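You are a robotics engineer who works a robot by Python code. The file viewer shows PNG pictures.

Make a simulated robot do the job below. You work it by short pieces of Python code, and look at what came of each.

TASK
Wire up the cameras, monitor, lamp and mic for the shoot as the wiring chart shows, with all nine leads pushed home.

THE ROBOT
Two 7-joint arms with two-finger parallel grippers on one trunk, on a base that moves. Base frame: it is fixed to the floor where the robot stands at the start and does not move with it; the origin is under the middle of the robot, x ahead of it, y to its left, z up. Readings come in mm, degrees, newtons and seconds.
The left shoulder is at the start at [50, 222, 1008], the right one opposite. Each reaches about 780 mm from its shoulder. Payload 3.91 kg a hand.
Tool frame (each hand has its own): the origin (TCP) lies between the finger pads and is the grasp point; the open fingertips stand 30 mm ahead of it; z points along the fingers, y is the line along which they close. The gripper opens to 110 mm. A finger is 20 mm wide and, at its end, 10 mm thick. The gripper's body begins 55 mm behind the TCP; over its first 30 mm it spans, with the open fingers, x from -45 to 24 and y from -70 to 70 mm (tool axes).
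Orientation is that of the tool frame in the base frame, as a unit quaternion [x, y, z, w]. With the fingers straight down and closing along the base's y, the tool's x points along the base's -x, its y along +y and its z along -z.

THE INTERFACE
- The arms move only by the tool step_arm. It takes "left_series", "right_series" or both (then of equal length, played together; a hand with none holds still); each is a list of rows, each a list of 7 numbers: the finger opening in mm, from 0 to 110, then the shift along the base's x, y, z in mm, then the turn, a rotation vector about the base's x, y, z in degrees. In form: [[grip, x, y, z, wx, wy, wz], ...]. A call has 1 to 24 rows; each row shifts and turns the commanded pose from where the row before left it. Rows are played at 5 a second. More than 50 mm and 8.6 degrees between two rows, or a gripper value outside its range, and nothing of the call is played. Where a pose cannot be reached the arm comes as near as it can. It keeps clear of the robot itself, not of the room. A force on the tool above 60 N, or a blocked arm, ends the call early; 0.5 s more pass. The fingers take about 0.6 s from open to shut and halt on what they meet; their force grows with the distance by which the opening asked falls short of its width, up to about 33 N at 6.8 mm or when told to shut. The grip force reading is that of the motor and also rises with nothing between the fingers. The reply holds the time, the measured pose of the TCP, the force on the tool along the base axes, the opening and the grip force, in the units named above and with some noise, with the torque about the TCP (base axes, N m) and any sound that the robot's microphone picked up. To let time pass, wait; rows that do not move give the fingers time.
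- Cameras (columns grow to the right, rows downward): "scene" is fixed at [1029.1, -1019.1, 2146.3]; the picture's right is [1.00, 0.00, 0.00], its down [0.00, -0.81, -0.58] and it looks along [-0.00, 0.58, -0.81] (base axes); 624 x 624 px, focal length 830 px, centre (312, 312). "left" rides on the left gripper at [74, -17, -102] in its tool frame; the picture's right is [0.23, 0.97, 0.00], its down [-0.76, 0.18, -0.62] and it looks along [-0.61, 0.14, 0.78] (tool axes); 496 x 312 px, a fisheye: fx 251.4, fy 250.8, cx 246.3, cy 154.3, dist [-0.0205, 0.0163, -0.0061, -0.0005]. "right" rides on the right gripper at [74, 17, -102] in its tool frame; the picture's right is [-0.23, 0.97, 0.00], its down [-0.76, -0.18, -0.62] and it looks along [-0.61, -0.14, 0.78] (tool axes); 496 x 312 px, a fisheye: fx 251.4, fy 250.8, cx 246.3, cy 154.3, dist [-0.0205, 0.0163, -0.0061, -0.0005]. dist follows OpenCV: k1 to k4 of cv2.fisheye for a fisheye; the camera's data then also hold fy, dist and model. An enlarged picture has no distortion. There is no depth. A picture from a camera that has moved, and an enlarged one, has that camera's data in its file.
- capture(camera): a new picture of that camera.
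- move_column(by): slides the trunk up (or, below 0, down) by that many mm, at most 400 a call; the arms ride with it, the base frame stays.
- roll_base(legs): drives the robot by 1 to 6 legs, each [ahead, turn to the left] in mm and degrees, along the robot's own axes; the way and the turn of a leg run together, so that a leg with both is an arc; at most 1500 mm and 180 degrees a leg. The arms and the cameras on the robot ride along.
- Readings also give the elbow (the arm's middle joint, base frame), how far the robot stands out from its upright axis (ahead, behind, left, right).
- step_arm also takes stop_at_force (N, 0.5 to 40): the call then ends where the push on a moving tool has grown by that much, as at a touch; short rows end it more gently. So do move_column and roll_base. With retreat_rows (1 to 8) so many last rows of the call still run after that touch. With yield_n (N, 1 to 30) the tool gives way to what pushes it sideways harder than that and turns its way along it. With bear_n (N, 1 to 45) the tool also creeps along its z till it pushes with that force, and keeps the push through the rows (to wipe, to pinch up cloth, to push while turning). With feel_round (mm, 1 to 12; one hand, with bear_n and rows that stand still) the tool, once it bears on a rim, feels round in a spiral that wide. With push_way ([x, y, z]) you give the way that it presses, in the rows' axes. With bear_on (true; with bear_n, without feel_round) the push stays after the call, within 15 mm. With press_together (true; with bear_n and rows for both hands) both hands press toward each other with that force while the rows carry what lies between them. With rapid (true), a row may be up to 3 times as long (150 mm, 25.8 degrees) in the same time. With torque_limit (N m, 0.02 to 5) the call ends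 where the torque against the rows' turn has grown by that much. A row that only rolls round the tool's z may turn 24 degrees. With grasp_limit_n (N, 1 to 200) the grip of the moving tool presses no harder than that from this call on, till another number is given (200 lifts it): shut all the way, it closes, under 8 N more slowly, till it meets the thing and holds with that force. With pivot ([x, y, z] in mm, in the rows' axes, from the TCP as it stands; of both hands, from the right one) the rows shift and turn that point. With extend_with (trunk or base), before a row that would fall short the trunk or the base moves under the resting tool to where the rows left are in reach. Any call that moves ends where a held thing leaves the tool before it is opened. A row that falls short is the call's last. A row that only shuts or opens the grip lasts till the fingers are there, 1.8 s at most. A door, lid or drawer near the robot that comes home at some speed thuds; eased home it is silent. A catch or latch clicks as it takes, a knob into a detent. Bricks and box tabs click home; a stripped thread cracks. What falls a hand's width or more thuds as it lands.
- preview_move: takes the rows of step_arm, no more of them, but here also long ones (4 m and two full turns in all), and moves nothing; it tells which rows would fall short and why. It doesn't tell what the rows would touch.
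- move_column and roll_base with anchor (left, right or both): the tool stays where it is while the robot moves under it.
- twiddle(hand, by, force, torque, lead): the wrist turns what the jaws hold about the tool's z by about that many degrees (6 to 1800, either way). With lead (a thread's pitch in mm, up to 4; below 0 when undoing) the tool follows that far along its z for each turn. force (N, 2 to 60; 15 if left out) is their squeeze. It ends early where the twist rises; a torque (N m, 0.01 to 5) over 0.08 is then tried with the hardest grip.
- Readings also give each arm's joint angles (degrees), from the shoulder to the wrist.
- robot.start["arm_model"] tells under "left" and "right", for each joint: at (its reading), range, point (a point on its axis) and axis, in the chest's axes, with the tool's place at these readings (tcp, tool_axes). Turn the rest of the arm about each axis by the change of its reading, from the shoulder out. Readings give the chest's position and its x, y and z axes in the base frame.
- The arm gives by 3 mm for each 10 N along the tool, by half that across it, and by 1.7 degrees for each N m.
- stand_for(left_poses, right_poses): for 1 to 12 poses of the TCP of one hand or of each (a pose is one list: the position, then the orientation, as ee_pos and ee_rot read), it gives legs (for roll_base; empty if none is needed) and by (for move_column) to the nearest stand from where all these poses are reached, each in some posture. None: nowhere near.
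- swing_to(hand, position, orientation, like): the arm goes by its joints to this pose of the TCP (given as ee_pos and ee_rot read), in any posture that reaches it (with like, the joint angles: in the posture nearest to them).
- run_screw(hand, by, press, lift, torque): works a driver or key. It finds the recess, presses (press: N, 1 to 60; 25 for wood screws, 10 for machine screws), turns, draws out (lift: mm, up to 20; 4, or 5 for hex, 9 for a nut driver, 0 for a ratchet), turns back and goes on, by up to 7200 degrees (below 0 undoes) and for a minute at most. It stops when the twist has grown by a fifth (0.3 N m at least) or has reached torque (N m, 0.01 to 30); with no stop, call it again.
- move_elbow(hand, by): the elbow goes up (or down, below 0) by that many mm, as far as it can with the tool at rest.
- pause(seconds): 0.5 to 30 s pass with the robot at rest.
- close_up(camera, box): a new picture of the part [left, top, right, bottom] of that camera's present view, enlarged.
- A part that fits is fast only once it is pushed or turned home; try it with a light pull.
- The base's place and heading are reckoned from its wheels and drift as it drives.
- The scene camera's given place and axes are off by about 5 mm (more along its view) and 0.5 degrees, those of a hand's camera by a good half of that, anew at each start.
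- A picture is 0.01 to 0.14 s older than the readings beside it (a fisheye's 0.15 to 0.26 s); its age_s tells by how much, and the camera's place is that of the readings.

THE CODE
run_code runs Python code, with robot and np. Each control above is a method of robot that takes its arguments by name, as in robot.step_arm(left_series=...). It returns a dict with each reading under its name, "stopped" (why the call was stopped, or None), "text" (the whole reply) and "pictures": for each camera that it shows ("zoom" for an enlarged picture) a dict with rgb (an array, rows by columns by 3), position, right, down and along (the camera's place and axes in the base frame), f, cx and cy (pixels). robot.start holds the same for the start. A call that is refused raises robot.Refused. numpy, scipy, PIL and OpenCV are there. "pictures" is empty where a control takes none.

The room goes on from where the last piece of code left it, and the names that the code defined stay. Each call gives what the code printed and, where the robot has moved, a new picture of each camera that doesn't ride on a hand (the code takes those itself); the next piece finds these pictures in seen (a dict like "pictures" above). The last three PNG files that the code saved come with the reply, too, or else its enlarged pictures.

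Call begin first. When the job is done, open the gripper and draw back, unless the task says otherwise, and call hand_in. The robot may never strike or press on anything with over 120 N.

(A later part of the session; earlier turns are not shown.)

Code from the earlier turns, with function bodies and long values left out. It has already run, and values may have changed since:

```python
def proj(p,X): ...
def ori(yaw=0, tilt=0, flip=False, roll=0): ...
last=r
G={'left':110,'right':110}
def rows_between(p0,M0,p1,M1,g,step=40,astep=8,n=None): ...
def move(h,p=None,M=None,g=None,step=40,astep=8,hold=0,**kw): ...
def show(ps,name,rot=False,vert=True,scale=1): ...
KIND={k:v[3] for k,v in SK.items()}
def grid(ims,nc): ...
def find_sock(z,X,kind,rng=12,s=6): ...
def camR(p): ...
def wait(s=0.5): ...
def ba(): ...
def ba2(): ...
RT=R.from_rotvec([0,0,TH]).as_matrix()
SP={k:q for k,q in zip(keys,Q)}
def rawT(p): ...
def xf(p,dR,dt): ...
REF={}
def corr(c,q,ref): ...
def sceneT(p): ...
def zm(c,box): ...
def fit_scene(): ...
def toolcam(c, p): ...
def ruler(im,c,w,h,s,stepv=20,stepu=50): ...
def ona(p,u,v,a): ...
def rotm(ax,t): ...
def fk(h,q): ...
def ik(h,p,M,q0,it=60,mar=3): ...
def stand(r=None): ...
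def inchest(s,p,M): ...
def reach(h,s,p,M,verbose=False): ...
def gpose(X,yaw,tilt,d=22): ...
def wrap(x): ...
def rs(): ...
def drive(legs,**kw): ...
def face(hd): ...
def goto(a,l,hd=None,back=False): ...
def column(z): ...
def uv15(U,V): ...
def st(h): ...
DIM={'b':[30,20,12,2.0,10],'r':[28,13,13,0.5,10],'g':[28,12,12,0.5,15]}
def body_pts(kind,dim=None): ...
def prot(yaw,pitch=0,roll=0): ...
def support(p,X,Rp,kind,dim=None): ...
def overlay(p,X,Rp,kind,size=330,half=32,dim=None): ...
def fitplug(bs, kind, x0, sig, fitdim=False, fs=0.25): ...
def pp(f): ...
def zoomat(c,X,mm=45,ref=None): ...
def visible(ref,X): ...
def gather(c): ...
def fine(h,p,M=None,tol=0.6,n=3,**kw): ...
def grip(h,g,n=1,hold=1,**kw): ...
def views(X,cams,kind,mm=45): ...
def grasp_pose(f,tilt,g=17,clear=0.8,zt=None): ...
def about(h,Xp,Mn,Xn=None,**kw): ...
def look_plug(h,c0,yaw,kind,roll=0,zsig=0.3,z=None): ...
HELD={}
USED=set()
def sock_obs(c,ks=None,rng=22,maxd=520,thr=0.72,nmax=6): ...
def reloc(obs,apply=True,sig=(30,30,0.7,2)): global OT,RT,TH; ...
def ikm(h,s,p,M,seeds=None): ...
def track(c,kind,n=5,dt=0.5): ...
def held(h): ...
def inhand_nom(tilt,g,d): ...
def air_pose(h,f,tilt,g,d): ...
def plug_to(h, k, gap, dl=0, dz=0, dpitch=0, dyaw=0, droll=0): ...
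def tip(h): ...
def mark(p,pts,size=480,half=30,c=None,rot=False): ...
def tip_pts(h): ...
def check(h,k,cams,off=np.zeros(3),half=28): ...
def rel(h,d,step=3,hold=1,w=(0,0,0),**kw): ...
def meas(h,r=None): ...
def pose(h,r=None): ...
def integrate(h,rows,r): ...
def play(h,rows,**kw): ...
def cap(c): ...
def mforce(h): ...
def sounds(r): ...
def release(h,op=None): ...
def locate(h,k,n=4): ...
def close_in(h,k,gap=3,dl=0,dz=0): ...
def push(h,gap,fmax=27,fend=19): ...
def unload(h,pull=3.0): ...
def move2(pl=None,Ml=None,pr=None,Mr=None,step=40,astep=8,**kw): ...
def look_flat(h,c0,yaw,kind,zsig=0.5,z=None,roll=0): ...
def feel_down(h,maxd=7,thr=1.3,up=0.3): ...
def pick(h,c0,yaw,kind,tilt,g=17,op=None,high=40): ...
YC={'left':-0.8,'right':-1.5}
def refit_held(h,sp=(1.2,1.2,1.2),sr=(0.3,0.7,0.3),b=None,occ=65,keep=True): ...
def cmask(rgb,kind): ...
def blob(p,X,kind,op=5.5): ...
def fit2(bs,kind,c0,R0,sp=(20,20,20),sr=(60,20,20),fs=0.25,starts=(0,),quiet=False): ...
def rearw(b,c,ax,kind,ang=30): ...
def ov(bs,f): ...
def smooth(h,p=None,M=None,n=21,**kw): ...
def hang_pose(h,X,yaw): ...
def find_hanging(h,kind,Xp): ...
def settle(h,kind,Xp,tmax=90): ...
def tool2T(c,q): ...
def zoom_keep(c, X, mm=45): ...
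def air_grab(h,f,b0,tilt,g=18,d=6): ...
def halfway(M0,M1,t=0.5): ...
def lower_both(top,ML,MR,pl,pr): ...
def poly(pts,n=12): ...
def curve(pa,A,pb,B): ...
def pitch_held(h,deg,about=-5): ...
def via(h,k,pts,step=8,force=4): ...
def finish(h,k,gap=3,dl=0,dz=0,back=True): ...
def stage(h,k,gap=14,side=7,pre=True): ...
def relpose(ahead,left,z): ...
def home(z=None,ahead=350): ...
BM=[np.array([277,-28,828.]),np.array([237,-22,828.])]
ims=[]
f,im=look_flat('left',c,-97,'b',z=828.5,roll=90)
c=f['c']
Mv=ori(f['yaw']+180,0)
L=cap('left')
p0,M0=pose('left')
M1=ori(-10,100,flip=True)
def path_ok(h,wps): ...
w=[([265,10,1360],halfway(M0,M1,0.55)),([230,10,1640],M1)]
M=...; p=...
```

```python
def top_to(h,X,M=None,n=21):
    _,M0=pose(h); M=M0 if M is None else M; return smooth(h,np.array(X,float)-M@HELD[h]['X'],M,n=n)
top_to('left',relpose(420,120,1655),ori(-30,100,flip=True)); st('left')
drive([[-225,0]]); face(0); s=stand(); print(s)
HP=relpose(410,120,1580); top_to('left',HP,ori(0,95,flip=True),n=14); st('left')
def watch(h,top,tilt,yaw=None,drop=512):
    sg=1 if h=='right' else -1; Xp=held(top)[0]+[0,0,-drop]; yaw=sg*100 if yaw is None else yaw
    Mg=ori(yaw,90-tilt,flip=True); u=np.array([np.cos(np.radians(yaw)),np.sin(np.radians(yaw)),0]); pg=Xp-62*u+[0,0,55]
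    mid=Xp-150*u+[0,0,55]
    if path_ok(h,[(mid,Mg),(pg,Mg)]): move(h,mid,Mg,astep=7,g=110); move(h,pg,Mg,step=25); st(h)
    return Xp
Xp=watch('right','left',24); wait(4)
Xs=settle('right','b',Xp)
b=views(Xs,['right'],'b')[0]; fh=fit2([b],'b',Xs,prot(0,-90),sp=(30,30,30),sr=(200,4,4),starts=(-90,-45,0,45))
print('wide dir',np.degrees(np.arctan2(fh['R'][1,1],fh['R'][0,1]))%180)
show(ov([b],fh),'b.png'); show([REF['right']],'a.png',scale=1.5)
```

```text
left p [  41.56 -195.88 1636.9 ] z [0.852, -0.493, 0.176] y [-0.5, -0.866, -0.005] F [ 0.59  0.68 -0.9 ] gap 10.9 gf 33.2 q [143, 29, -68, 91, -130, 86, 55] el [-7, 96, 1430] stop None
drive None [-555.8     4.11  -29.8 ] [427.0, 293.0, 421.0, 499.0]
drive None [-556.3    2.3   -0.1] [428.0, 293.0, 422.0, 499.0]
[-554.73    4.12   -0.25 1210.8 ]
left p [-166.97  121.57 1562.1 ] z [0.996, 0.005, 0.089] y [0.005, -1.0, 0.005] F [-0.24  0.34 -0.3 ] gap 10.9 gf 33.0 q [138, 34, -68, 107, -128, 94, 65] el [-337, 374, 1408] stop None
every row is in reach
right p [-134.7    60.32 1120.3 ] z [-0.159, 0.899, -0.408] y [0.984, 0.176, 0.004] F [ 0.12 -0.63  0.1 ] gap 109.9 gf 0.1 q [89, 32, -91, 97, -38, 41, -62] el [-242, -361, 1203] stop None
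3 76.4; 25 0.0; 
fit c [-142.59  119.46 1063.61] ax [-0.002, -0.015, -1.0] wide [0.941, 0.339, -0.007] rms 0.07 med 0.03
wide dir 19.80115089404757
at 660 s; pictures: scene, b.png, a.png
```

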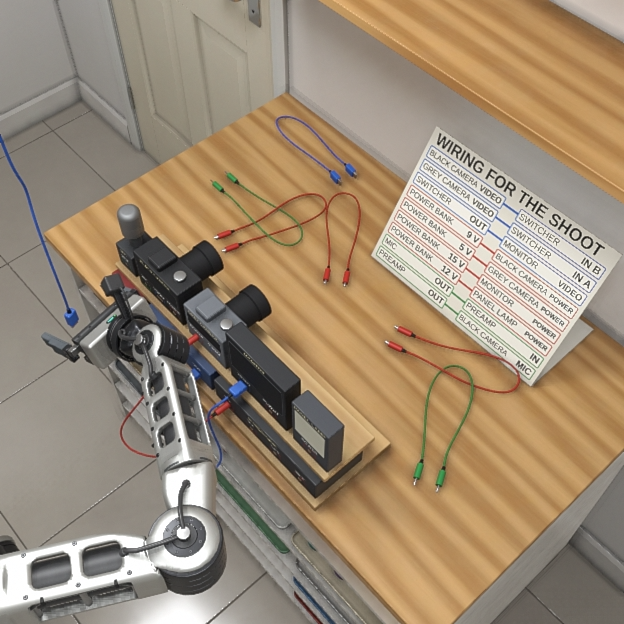

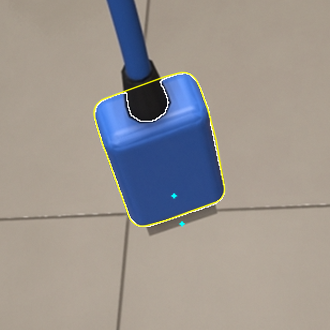

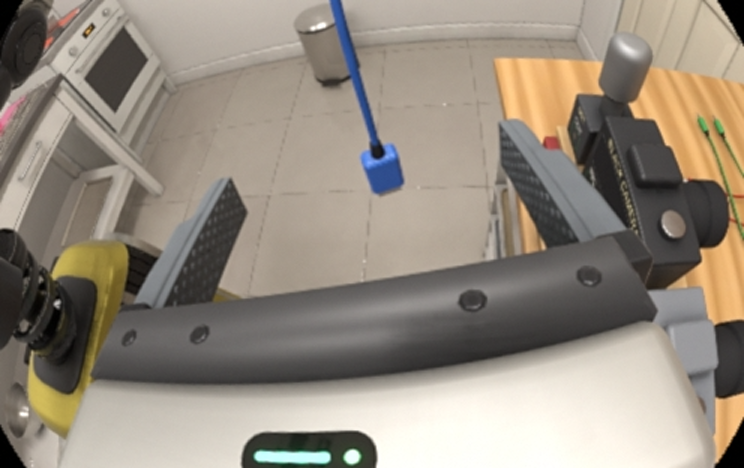

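```python
DIMA={'r':[28.05,11.9,11.9,0.4,10],'g':[28.05,11.9,11.9,0.4,14],'b':list(DIM['b'])}
DIMT={k:list(v) for k,v in DIM.items()}
def air_grab(h,f,tilt,g=18,d=6):
    k=f['kind']; DIM[k]=DIMA[k]; p,M=air_pose(h,f,tilt,g,d); G[h]=80
    def look(f):
        wait(0.6); b=rearw(views(f['c'],[h],k)[0],f['c'],f['R'][:,0],k)
        return fit2([b],k,f['c'],f['R'],sp=(8,8,8),sr=(10 if k=='b' else 0.1,2,2)),b
    move(h,p-40*M[:,2],M,step=20,astep=4); f1,b1=look(f)
    p,M=air_pose(h,f1,tilt,g,d); move(h,p,M,step=8,astep=3); f,b2=look(f1)
    p,M=air_pose(h,f,tilt,g,d); p=p-YC[h]*M[:,1]; G[h]=40; move(h,p,M,step=4,astep=2)
    grip(h,24 if k=='b' else 16,n=3,hold=0); grip(h,0,hold=2,grasp_limit_n=8); grip(h,0,hold=2,grasp_limit_n=200); wait(0.5); st(h)
    Xi,Ri=inhand_nom(tilt,g,d); Xi[1]=YC[h]; HELD[h]=dict(kind=k,X=Xi,R=Ri)
    fr=refit_held(h)
    return ov([b1],f1)+ov([b2],f)+ov([fr['b']],fr)
ims=air_grab('right',fh,22,g=18,d=6); show([grid(ims,3)],'b.png')
```

```text
fit c [-141.97  119.72 1064.05] ax [-0.002, -0.017, -1.0] wide [0.945, 0.328, -0.008] rms 0.07 med 0.04
fit c [-141.63  119.07 1065.15] ax [0.001, -0.013, -1.0] wide [0.943, 0.332, -0.003] rms 0.07 med 0.05
right p [-132.83   98.75 1078.41] z [-0.308, 0.87, -0.386] y [0.943, 0.332, -0.003] F [ 1.   -0.07 -0.4 ] gap 18.0 gf 31.6 q [81, 22, -88, 84, -36, 51, -73] el [-226, -311, 1161] stop None
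fit c [-3.63 -2.21 25.67] ax [-0.926, 0.001, 0.378] wide [0.001, 1.0, -0.0] rms 0.41 med 0.11
right in hand X [-16.69  -1.5   30.74] -> [-16.59  -2.2   30.96] tilt 22.2
at 668 s; pictures: scene, b.png
```

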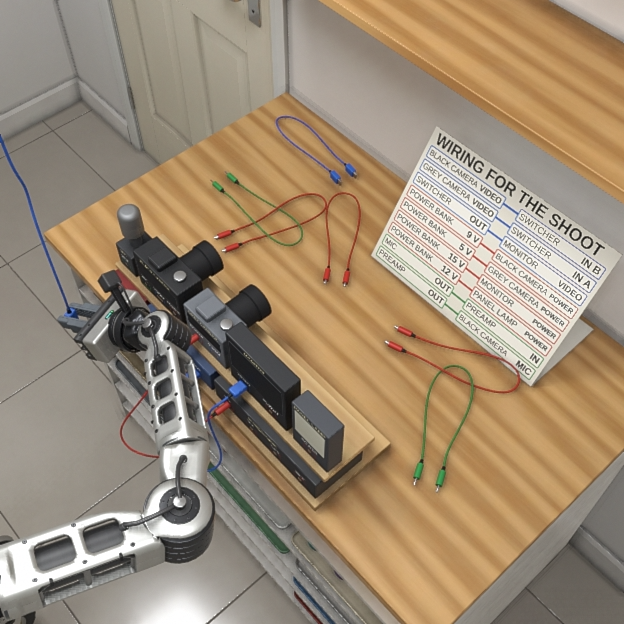

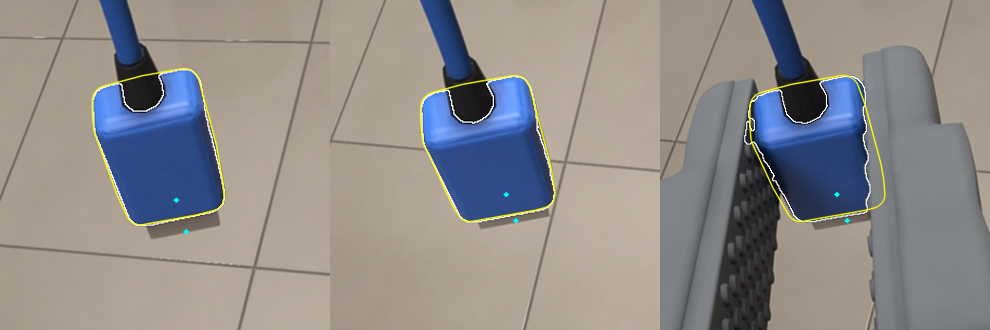

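```python
HELD['right']['X'][1]=-1.5
def swap_heights(top):
    low='right' if top=='left' else 'left'; sg=1 if top=='left' else -1; s=stand(); hd=s[2]
    pt,Mt=pose(top); po,Mo=pose(low)
    HPn=relpose(410,-sg*120,1580); pN,MN=hang_pose(low,HPn,hd)
    Md=ori(hd-sg*95,78); Xd=HPn+[0,0,-505]; pd=Xd-Md@HELD[top]['X']
    wt=[(relpose(420,sg*190,1420),halfway(Mt,Md,0.25)),(relpose(420,sg*170,1250),halfway(Mt,Md,0.55)),(relpose(415,sg*60,1130),halfway(Mt,Md,0.85)),(pd,Md)]
    wo=[(relpose(420,-sg*20,1130),halfway(Mo,MN,0.2)),(relpose(410,-sg*120,1280),halfway(Mo,MN,0.5)),(relpose(400,-sg*140,1450),halfway(Mo,MN,0.8)),(pN,MN)]
    return wt,wo
wt,wo=swap_heights('left')
def run2(wl,wr,step=20,astep=5):
    p0,M0=pose('left'); q0,N0=pose('right'); A=[];B=[]
    for (p,M),(q,N) in zip(wl,wr):
        A+=rows_between(p0,M0,p,M,G['left'],n=4); B+=rows_between(q0,N0,q,N,G['right'],n=4); p0,M0,q0,N0=np.array(p,float),M,np.array(q,float),N
    t=robot.preview_move(left_series=A,right_series=B)['text']; print(t)
    if not t.startswith('every'): return False
    for (p,M),(q,N) in zip(wl,wr):
        r=move2(p,M,q,N,step=step,astep=astep); st('left'); st('right')
        if r['stopped']: return False
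    return True
ok=run2(wt,wo)
wait(); show([cap('left'),cap('right')],'a.png',rot=True,scale=1.5)
```

```text
every row is in reach
left p [-132.91  194.9  1420.3 ] z [0.892, -0.067, -0.447] y [0.163, -0.875, 0.457] F [-0.05  0.71 -1.2 ] gap 10.9 gf 33.1 q [123, 48, -62, 112, -105, 98, 87] el [-331, 437, 1331] stop None
right p [-134.8   -17.67 1130.  ] z [-0.013, 0.653, -0.757] y [0.852, 0.403, 0.333] F [-0.28  0.9  -0.2 ] gap 18.0 gf 31.6 q [105, 40, -97, 105, -57, 54, -64] el [-274, -393, 1271] stop None
left p [-134.01  169.86 1250.3 ] z [0.45, -0.449, -0.772] y [0.6, -0.488, 0.634] F [-0.81  0.44 -0.4 ] gap 10.9 gf 33.1 q [98, 58, -60, 117, -80, 83, 113] el [-337, 472, 1245] stop None
right p [-145.2  -117.63 1280.  ] z [0.616, 0.21, -0.759] y [0.475, 0.67, 0.57] F [-1.11  0.56 -0.2 ] gap 18.0 gf 31.4 q [138, 47, -97, 119, -81, 75, -63] el [-358, -426, 1367] stop None
left p [-139.56   63.57 1131.1 ] z [0.022, -0.861, -0.508] y [0.942, -0.153, 0.3] F [-0.11 -0.43  0.2 ] gap 10.9 gf 33.5 q [71, 52, -62, 112, -63, 55, 121] el [-311, 449, 1151] stop None
right p [-155.27 -137.59 1450.  ] z [0.989, -0.051, -0.14] y [0.096, 0.937, 0.337] F [-0.16  0.27  0.3 ] gap 18.0 gf 32.2 q [152, 43, -94, 120, -112, 85, -80] el [-399, -406, 1416] stop None
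left p [-143.35  -97.11 1093.5 ] z [-0.088, -0.974, -0.206] y [0.996, -0.09, -0.002] F [ 0.2  -0.84 -0.2 ] gap 10.9 gf 32.5 q [61, 26, -68, 99, -62, 37, 128] el [-257, 341, 1083] stop None
right p [-167.59 -116.01 1552.94] z [0.926, -0.004, 0.378] y [0.004, 1.0, 0.001] F [ 0.05  0.22 -1.3 ] gap 18.0 gf 32.0 q [154, 40, -95, 119, -141, 79, -94] el [-398, -392, 1426] stop None
at 680 s; pictures: scene, a.png
```

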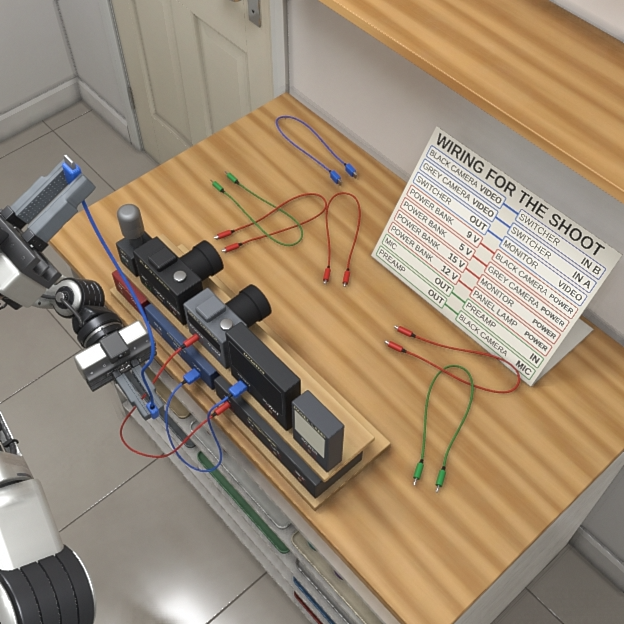

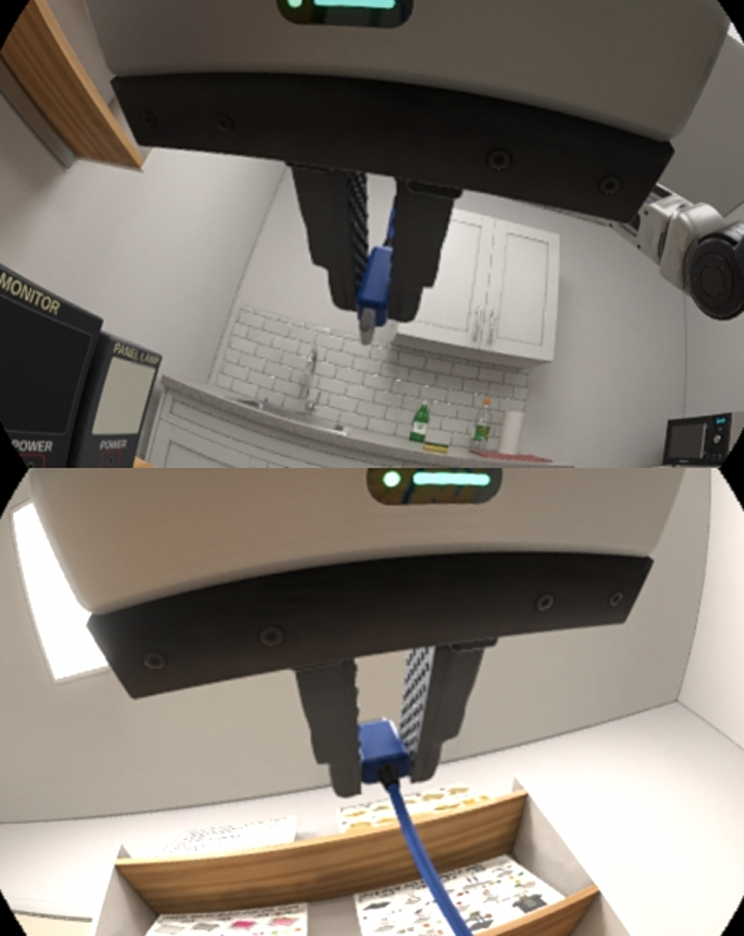

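```python
def roll_tool(h,deg,step=20):
    _,M=pose(h); n=int(np.ceil(abs(deg)/step)); w=RT@M[:,2]*deg/n
    return play(h,[[float(G[h]),0,0,0]+[float(x) for x in w]]*n)
grip('left',40,n=6,hold=2); grip('left',110); del HELD['left']
p,M=pose('left'); move('left',p+[10,130,25],step=25); roll_tool('left',180); st('left')
Xp=watch('left','right',14); wait(4)
Xs=settle('left','b',Xp)
def see_blue(h,Xs):
    b=views(Xs,[h],'b')[0]; fh=fit2([b],'b',Xs,prot(0,-90),sp=(30,30,30),sr=(200,4,4),starts=(-90,-45,0,45))
    w=np.degrees(np.arctan2(fh['R'][1,1],fh['R'][0,1])); print('wide dir',(w+90)%180-90); return fh,b,(w+90)%180-90
fh,b,wd=see_blue('left',Xs)
show(ov([b],fh),'b.png'); show([REF['left']],'a.png',scale=1.5)
```

```text
left p [-133.06   33.46 1118.35] z [-0.087, -0.974, -0.208] y [-0.996, 0.088, 0.001] F [0.62 0.26 0.7 ] gap 109.8 gf 0.2 q [40, 31, -30, 105, -70, 68, -49] el [-323, 369, 1021] stop None
every row is in reach
left p [-133.84  -55.7  1122.84] z [-0.168, -0.956, -0.242] y [-0.985, 0.174, 0.0] F [-0.7   0.87  0.4 ] gap 109.8 gf 0.0 q [48, 19, -40, 98, -77, 66, -46] el [-282, 309, 1032] stop None
2 0.0; 
fit c [-148.07 -117.97 1062.46] ax [0.029, 0.042, -0.999] wide [0.847, 0.53, 0.047] rms 0.31 med 0.07
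wide dir 32.039224359388186
at 694 s; pictures: scene, b.png, a.png
```

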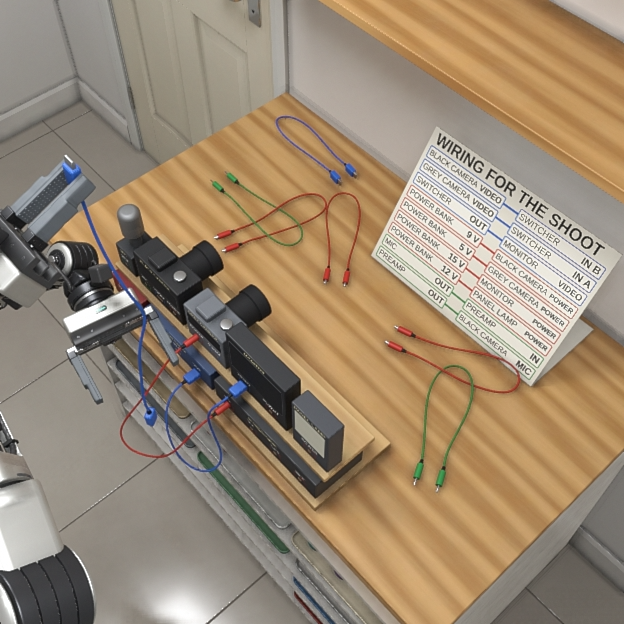

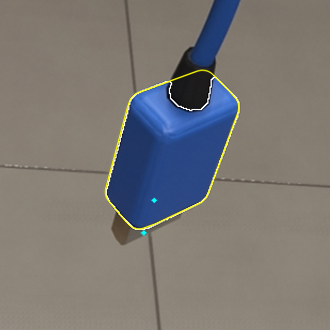

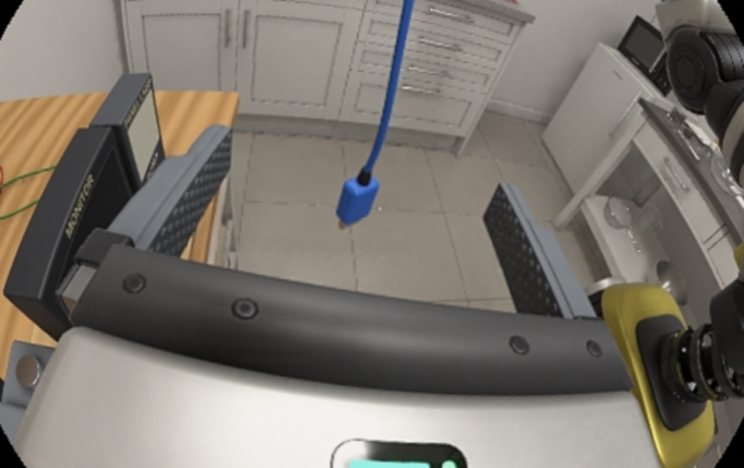

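```python
def turn_top(top,deg):
    Xh,_=held(top); _,Mt=pose(top); Mn=rotm([0,0,1],np.radians(deg))@Mt
    if path_ok(top,[(Xh-Mn@HELD[top]['X'],Mn)]): about(top,Xh,Mn,astep=abs(deg)/20.9); st(top); return True
turn_top('right',-32); wait(3); Xs=settle('left','b',Xp); fh,b,wd=see_blue('left',Xs)
if abs(wd)<15:
    ims=air_grab('left',fh,14,g=18,d=5); show([grid(ims,3)],'b.png')
    if 16<last['left_finger_gap']<20:
        lower_both('right',ori(0,14),ori(0,22),[-170,150,1100],[-170,-90,1110])
```

```text
right hand would fall short: row 1, 2 (row 1: the arm would meet the robot's body; short by 1.0 mm and 3.0 degrees; another posture of the arm reaches the last pose; with extend_with the robot looks for a place from which the rows are in reach)
2 0.0; 
fit c [-148.09 -118.02 1062.4 ] ax [0.028, 0.042, -0.999] wide [0.847, 0.53, 0.046] rms 0.27 med 0.07
wide dir 32.010705789647005
at 699 s; pictures: scene, 1130_zoom.png, 1133_zoom.png, 1135_zoom.png
```

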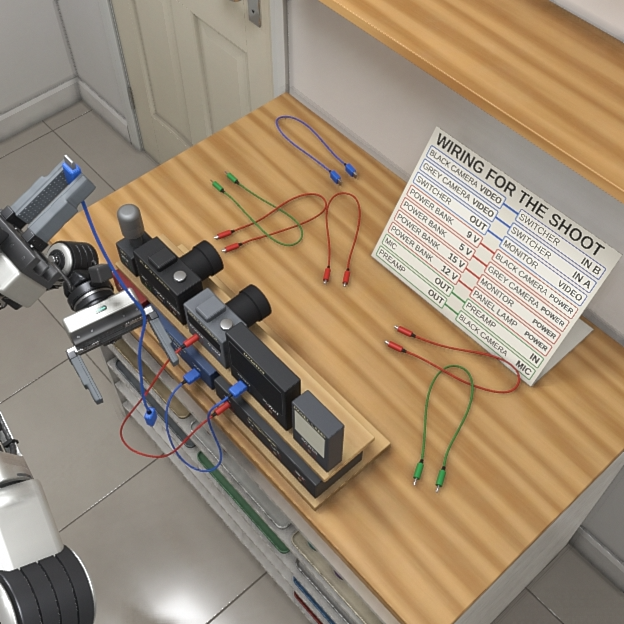

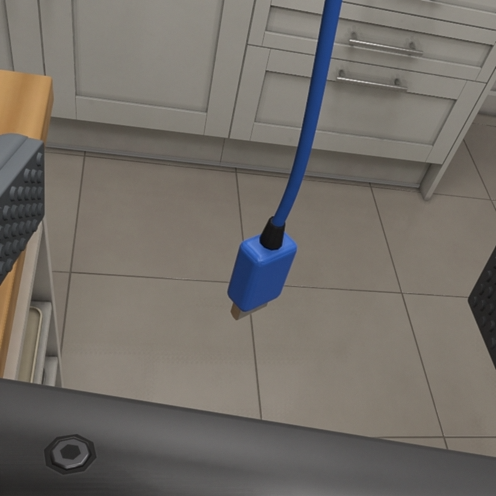

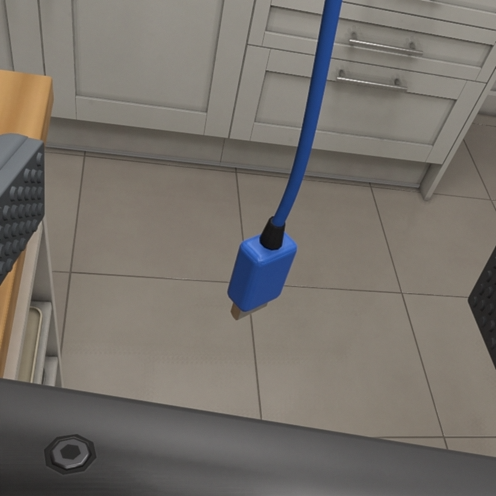

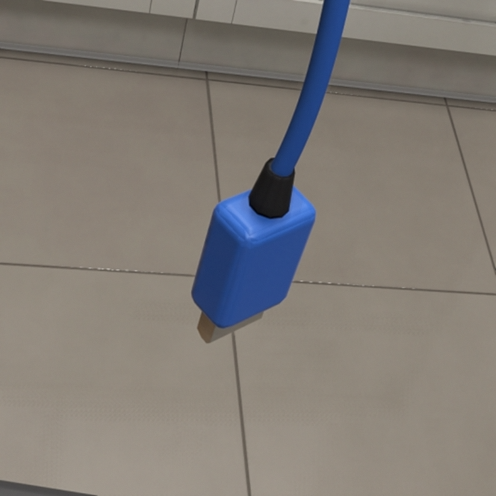

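```python
Xh,_=held('right'); _,Mt=pose('right'); Mn=rotm([0,0,1],np.radians(-24))@Mt; Xn=Xh+[20,-50,0]
if path_ok('right',[(Xn-Mn@HELD['right']['X'],Mn)]):
    top_to('right',Xn,Mn); Xp=watch('left','right',14,yaw=-85); wait(3); Xs=settle('left','b',Xp); fh,b,wd=see_blue('left',Xs)
    p,M=air_pose('left',fh,14,18,5)
    if abs(wd)<20 and path_ok('left',[(p-40*M[:,2],M),(p,M)]):
        ims=air_grab('left',fh,14,g=18,d=5); show([grid(ims,3)],'b.png')
        if 16<last['left_finger_gap']<20:
            lower_both('right',ori(0,14),ori(0,22),[-170,150,1100],[-170,-90,1110])
```

```text
every row is in reach
every row is in reach
left p [-130.01 -105.   1122.84] z [0.085, -0.967, -0.242] y [-0.996, -0.087, -0.0] F [-0.74  0.37 -0.5 ] gap 109.8 gf 0.1 q [48, 15, -46, 105, -99, 52, -26] el [-278, 289, 1024] stop None
2 0.0; 
fit c [-124.36 -165.47 1063.12] ax [0.036, 0.019, -0.999] wide [0.984, 0.173, 0.039] rms 0.08 med 0.03
wide dir 9.97567749507374
every row is in reach
fit c [-124.87 -163.69 1066.28] ax [0.038, 0.025, -0.999] wide [0.984, 0.175, 0.041] rms 0.06 med 0.04
fit c [-124.92 -164.84 1063.44] ax [0.039, 0.031, -0.999] wide [0.984, 0.17, 0.044] rms 0.05 med 0.03
left p [-130.26 -141.4  1074.02] z [0.176, -0.948, -0.265] y [-0.984, -0.17, -0.044] F [ 0.81 -0.44 -0.7 ] gap 17.8 gf 30.7 q [44, 11, -52, 103, -113, 45, -22] el [-291, 267, 1008] stop None
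fit c [-3.82 -0.21 26.13] ax [-0.97, -0.001, 0.244] wide [-0.0, 1.0, 0.0] rms 0.38 med 0.07
left in hand X [-17.47  -0.8   29.35] -> [-17.39  -0.21  29.55] tilt 14.1
left p [-170.  150. 1100.] z [0.242, 0.0, -0.97] y [0.0, 1.0, -0.0] F [-0.47 -0.39 -0.4 ] gap 17.8 gf 30.6 q [88, 45, -72, 125, -95, 102, -102] el [-280, 421, 1212] stop None
right p [-170.  -90. 1110.] z [0.375, -0.0, -0.927] y [-0.0, 1.0, 0.0] F [ 0.57 -0.1  -0.5 ] gap 17.9 gf 31.2 q [119, 35, -104, 126, -91, 78, -90] el [-281, -375, 1329] stop None
at 727 s; pictures: scene, b.png
```

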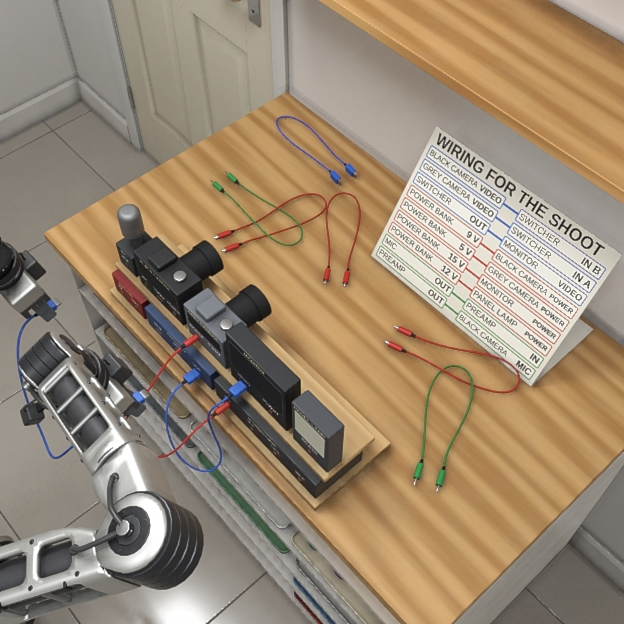

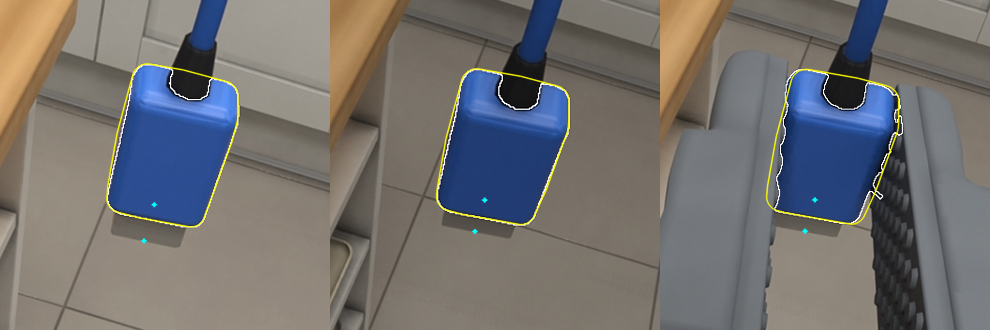

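```python
HELD['left']['X'][1]=-0.7
drive([[25,0]]); column(1140)
move2([-120,170,970],ori(0,14),[-120,-70,1000],ori(35,22),step=20,astep=5); wait(1)
ob=sock_obs('left',rng=20,nmax=7,maxd=400); reloc(ob); print(rs())
Sx=stage('left','INA')
ims=check('left','INA',['left','right','scene'],off=Sx-SP['INA'],half=30); show([grid(ims,3)],'b.png'); show([REF['left'],REF['right']],'a.png',rot=True,scale=1.5)
```

```text
drive None [-529.25    9.37   -0.2 ] [412.0, 293.0, 484.0, 442.0]
column None 1140.3 [-382.0, 101.0]
[('INB', 0.82, [0.8, 1.4])]
reloc [ 1.66  0.25  0.   -0.01] maxres 0.0
[-530.76    9.04   -0.19]
left p [-41.79 132.72 880.51] z [0.244, 0.0, -0.97] y [-0.001, 1.0, 0.0] F [ 0.21  0.09 -0.8 ] gap 17.8 gf 31.0 q [74, 35, -83, 99, -116, 83, -116] el [-232, 381, 1074] stop None
[('INA', 0.84, [-0.3, 0.2]), ('INB', 0.83, [-0.1, 0.3])]
reloc [ 0.53 -0.23 -0.16  0.01] maxres 0.04
target seen [-0.   -0.02 -0.04]
tip - socket [-14.23  -3.43   0.94]
at 738 s; pictures: scene, b.png, a.png
```

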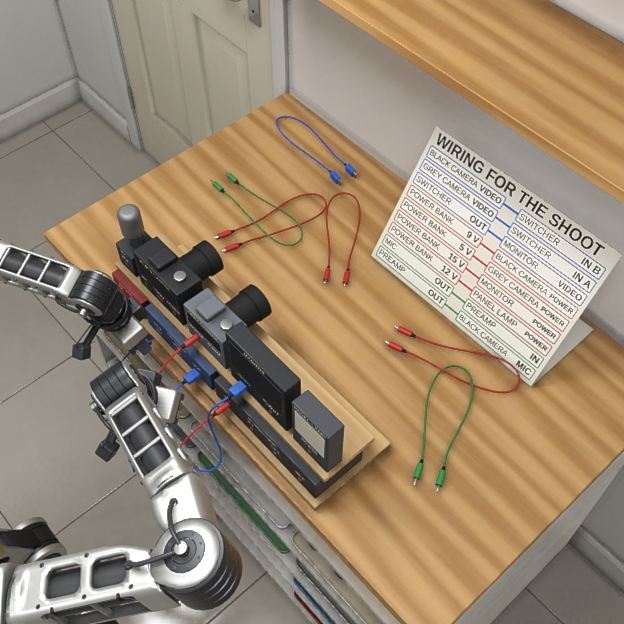

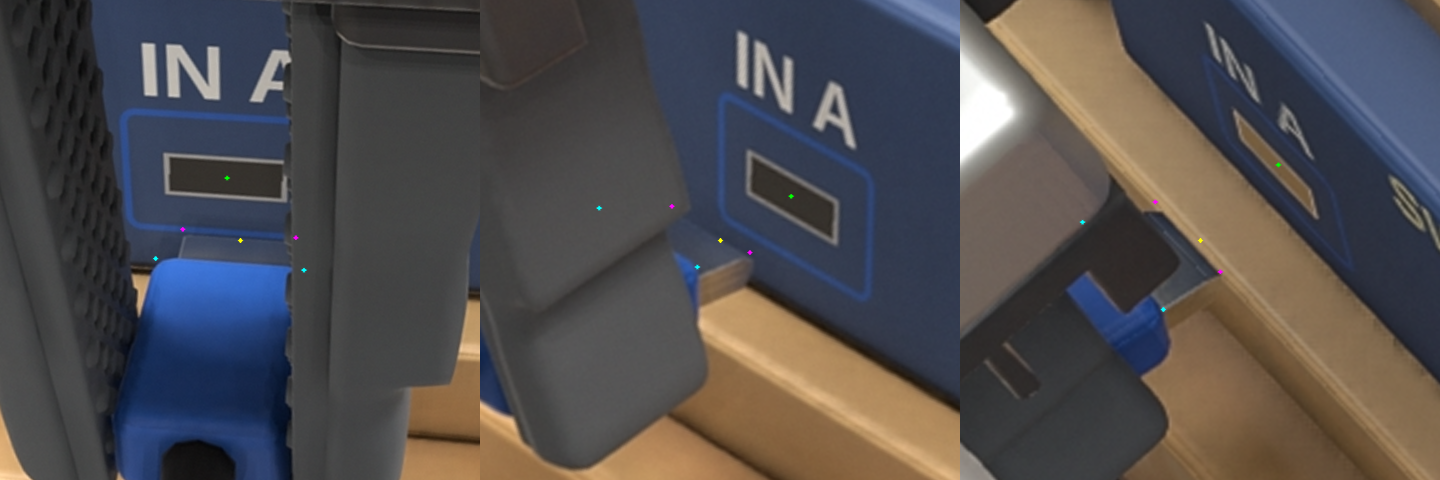

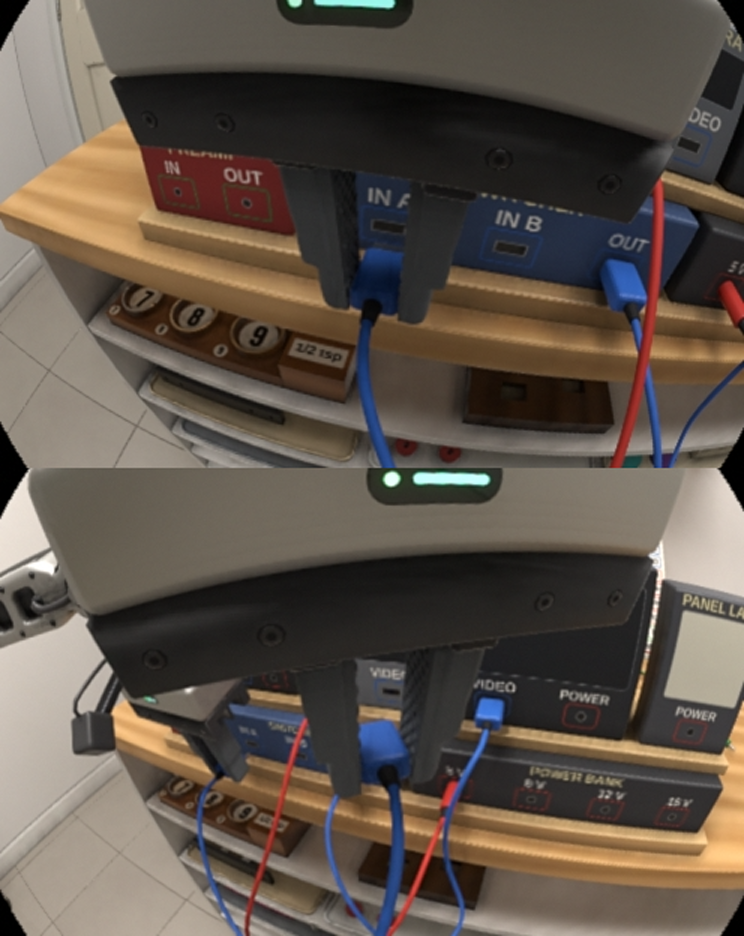

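```python
def railv(c,u): return (np.interp(u,[40,250,420],[158,192,208]) if c=='left' else np.interp(u,[75,250,450],[208,192,158]))
def sock_obs(c,ks=None,rng=22,maxd=520,thr=0.72,nmax=6):
    ref=cap(c); out=[]; cand=[]
    for k in ks or SP:
        if k in USED: continue
        X=SP[k]; u,v=proj(ref,X); d=X-ref['position']
        if 25<u<471 and 20<v<railv(c,u)-4 and np.linalg.norm(d)<maxd and d[0]/np.linalg.norm(d)>0.4: cand.append(k)
    if len(cand)>nmax and ks is None:
        cand.sort(key=lambda k:SP[k][1]); cand=[cand[int(round(i))] for i in np.linspace(0,len(cand)-1,nmax)]
    for k in cand:
        X=SP[k]; z=zoomat(c,X,rng+16,ref); Y,sc,_=find_sock(z,X,KIND[k],rng=rng)
        if sc>thr: dd=Y-z['position']; out.append((k,z['position'].copy(),dd/np.linalg.norm(dd),sc,Y-X))
    return out
res=finish('left','INA',dz=0.2)
if res=='home':
    rel('left',[-25,0,45],step=15,hold=0); move('left',[-100,170,1000],ori(-45,28),g=110,step=25)
    Sx=stage('right','gVID')
    ims=check('right','gVID',['right','left','scene'],off=Sx-SP['gVID'],half=30); show([grid(ims,3)],'b.png'); show([REF['left'],REF['right']],'a.png',rot=True,scale=1.5)
```

```text
home -1.7:-1,0,0 0.0:0,-0,1 1.4:-0,0,-0 2.5:-2,0,1 3.6:-3,0,1 4.3:-6,0,1 5.4:-7,1,2 6.3:-9,2,1 7.4:-11,2,2 8.4:-12,1,2 10.4:-11,1,2 12.1:-10,1,2*heard: snap 12.6:-12,1,2 13.2:-15,2,3 13.4:-18,2,3 14.2:-19,2,3 lat [0.3 0.6]
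unload [ 2.44 -0.83 -1.85] after 5
released [ 0.28  0.02 -0.1 ] []
right p [-19.83  -7.24 945.42] z [0.378, -0.0, -0.926] y [0.001, 1.0, 0.0] F [ 0.61 -0.52  1.  ] gap 17.9 gf 31.5 q [101, 13, -108, 90, -101, 69, -100] el [-193, -271, 1191] stop None
[('gVID', 0.72, [-0.5, 1.1]), ('bPOW', 0.97, [-0.9, 0.9]), ('INB', 0.87, [-1.0, 1.1]), ('mPOW', 0.98, [-0.7, 1.3]), ('9V', 0.76, [-0.6, 1.5]), ('bVID', 0.88, [-0.8, 0.8])]
reloc [ 0.11 -0.94  1.03  0.08] maxres 0.31
target seen [0.   0.36 0.05]
tip - socket [-12.87   3.1   -1.21]
at 767 s; pictures: scene, b.png, a.png
```

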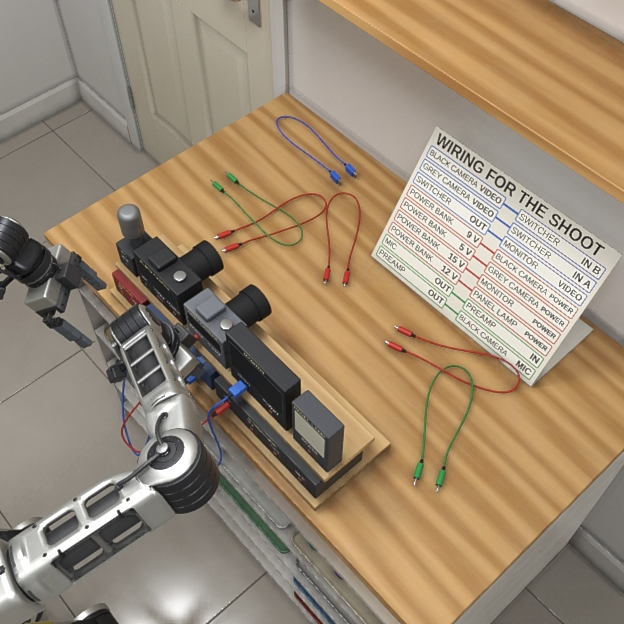

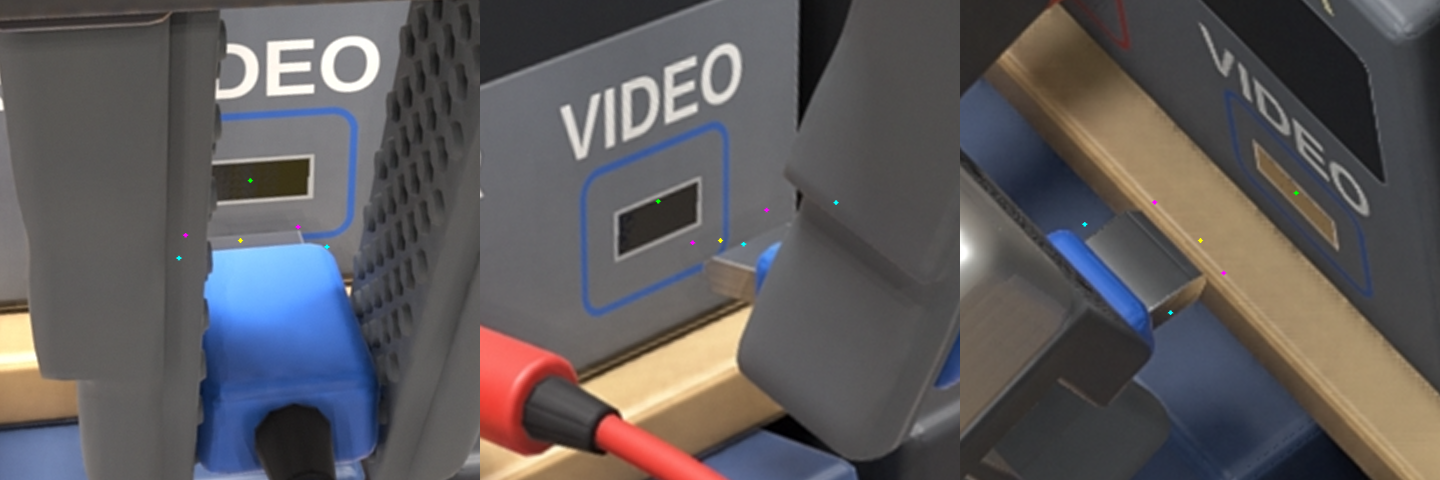

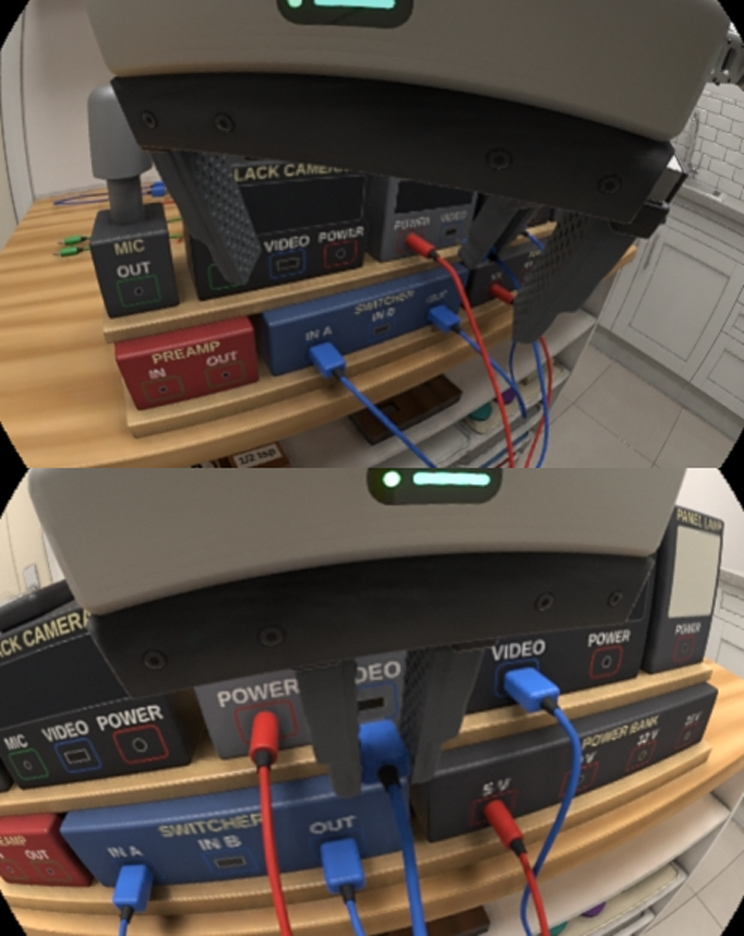

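```python
def shift_held(h,d):
    _,M=pose(h); HELD[h]['X']=HELD[h]['X']+M.T@np.array(d,float)
shift_held('right',[-2.2,0,0.9])
res=finish('right','gVID')
if res=='home':
    rel('right',[-25,0,45],step=15,hold=0); move('right',[-150,-170,1080],ori(10,15),g=110,step=25)
wait(); ref=cap('left'); z=zoomat('left',SP['gVID']+[-15,0,0],50,ref); ST=cap('scene'); zs=zoomat('scene',np.array([0,20,890.]),130,ST)
show([z['rgb'][::-1,::-1],zs],'b.png',vert=False)
```

```text
home -1.4:0,-0,0 0.0:0,0,0 1.4:-0,-0,-0 2.7:-1,0,-1 3.7:-3,-1,-0 4.9:-4,-2,-1 5.7:-6,-3,-1 6.5:-9,-3,-1 7.6:-10,-3,-0 8.7:-11,-3,-0 9.6:-13,-3,0 11.7:-11,-3,-1*heard: snap 13.1:-11,-3,-0 13.6:-13,-3,-0 13.8:-16,-3,-0 14.0:-20,-3,1 lat [-1.42  0.  ]
unload [ 2.22  1.43 -2.37] after 4
released [-0.56 -0.04  0.4 ] []
at 792 s; pictures: scene, b.png
```

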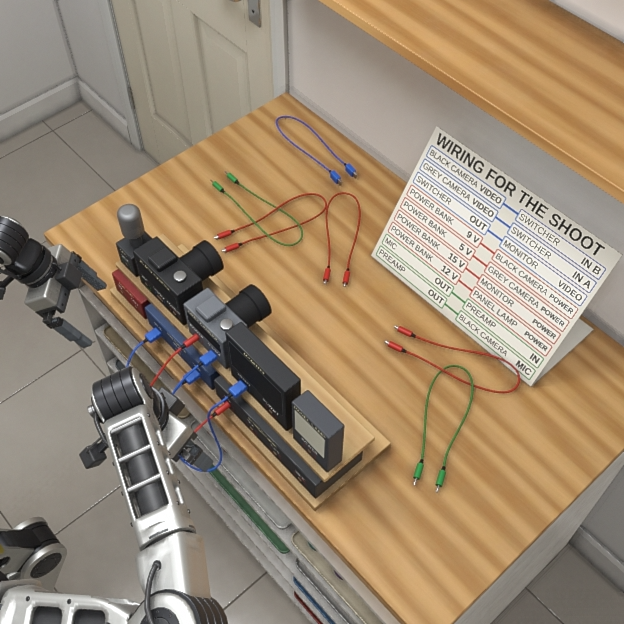

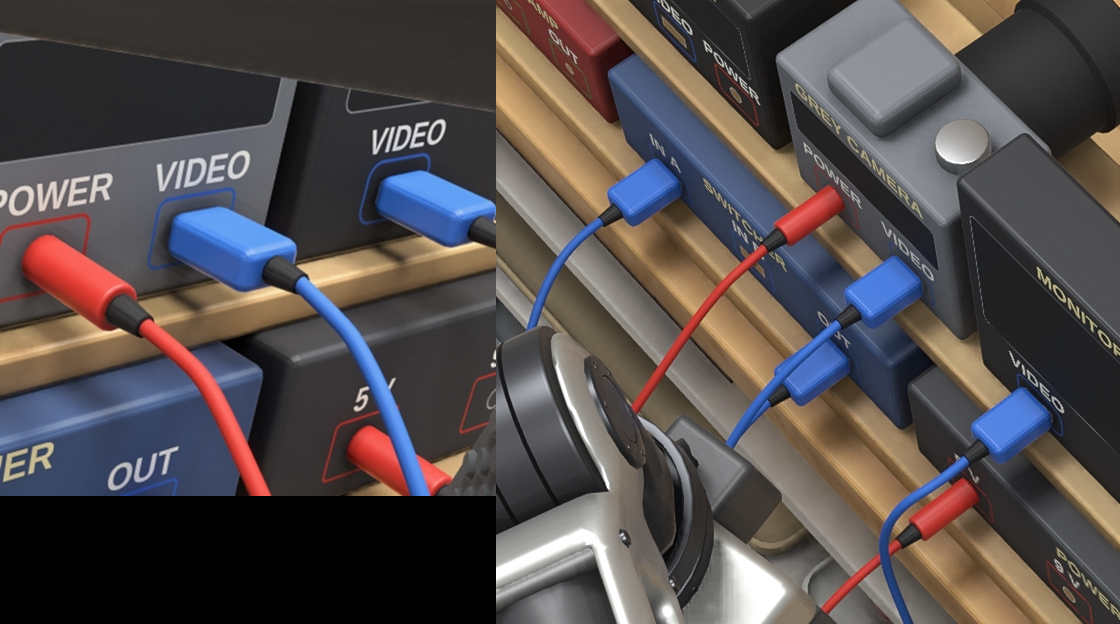

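```python
home(1130,ahead=380); column(1170)
goto(-530,750); goto(-70,1080,-60); st('left'); st('right')
s=stand(); move2(relpose(420,170,1150),ori(s[2]+10,45),relpose(400,-170,1150),ori(s[2],20)); wait()
L=cap('left'); Rr=cap('right'); show([L,Rr],'a.png',rot=True,scale=2)
```

```text
column None 1166.6 [-412.0, 71.0]
drive None [-526.27  745.16   89.91] [414.0, 293.0, 489.0, 487.0]
drive None [ -71.26 1082.32  -59.29] [414.0, 293.0, 489.0, 486.0]
left p [ 272.7  842.9 1161.2] z [0.09, -0.151, -0.984] y [0.86, 0.511, 0.0] F [-0.2  -0.23  0.5 ] gap 110.1 gf 0.0 q [108, 46, -74, 114, -75, 107, -109] el [428, 1076, 1244] stop None
right p [ -19.32  669.85 1160.  ] z [0.089, -0.146, -0.985] y [0.86, 0.511, 0.002] F [ 0.02  0.64 -0.2 ] gap 109.9 gf 0.0 q [126, 47, -96, 114, -68, 94, -113] el [-318, 670, 1297] stop None
at 814 s; pictures: scene, a.png
```

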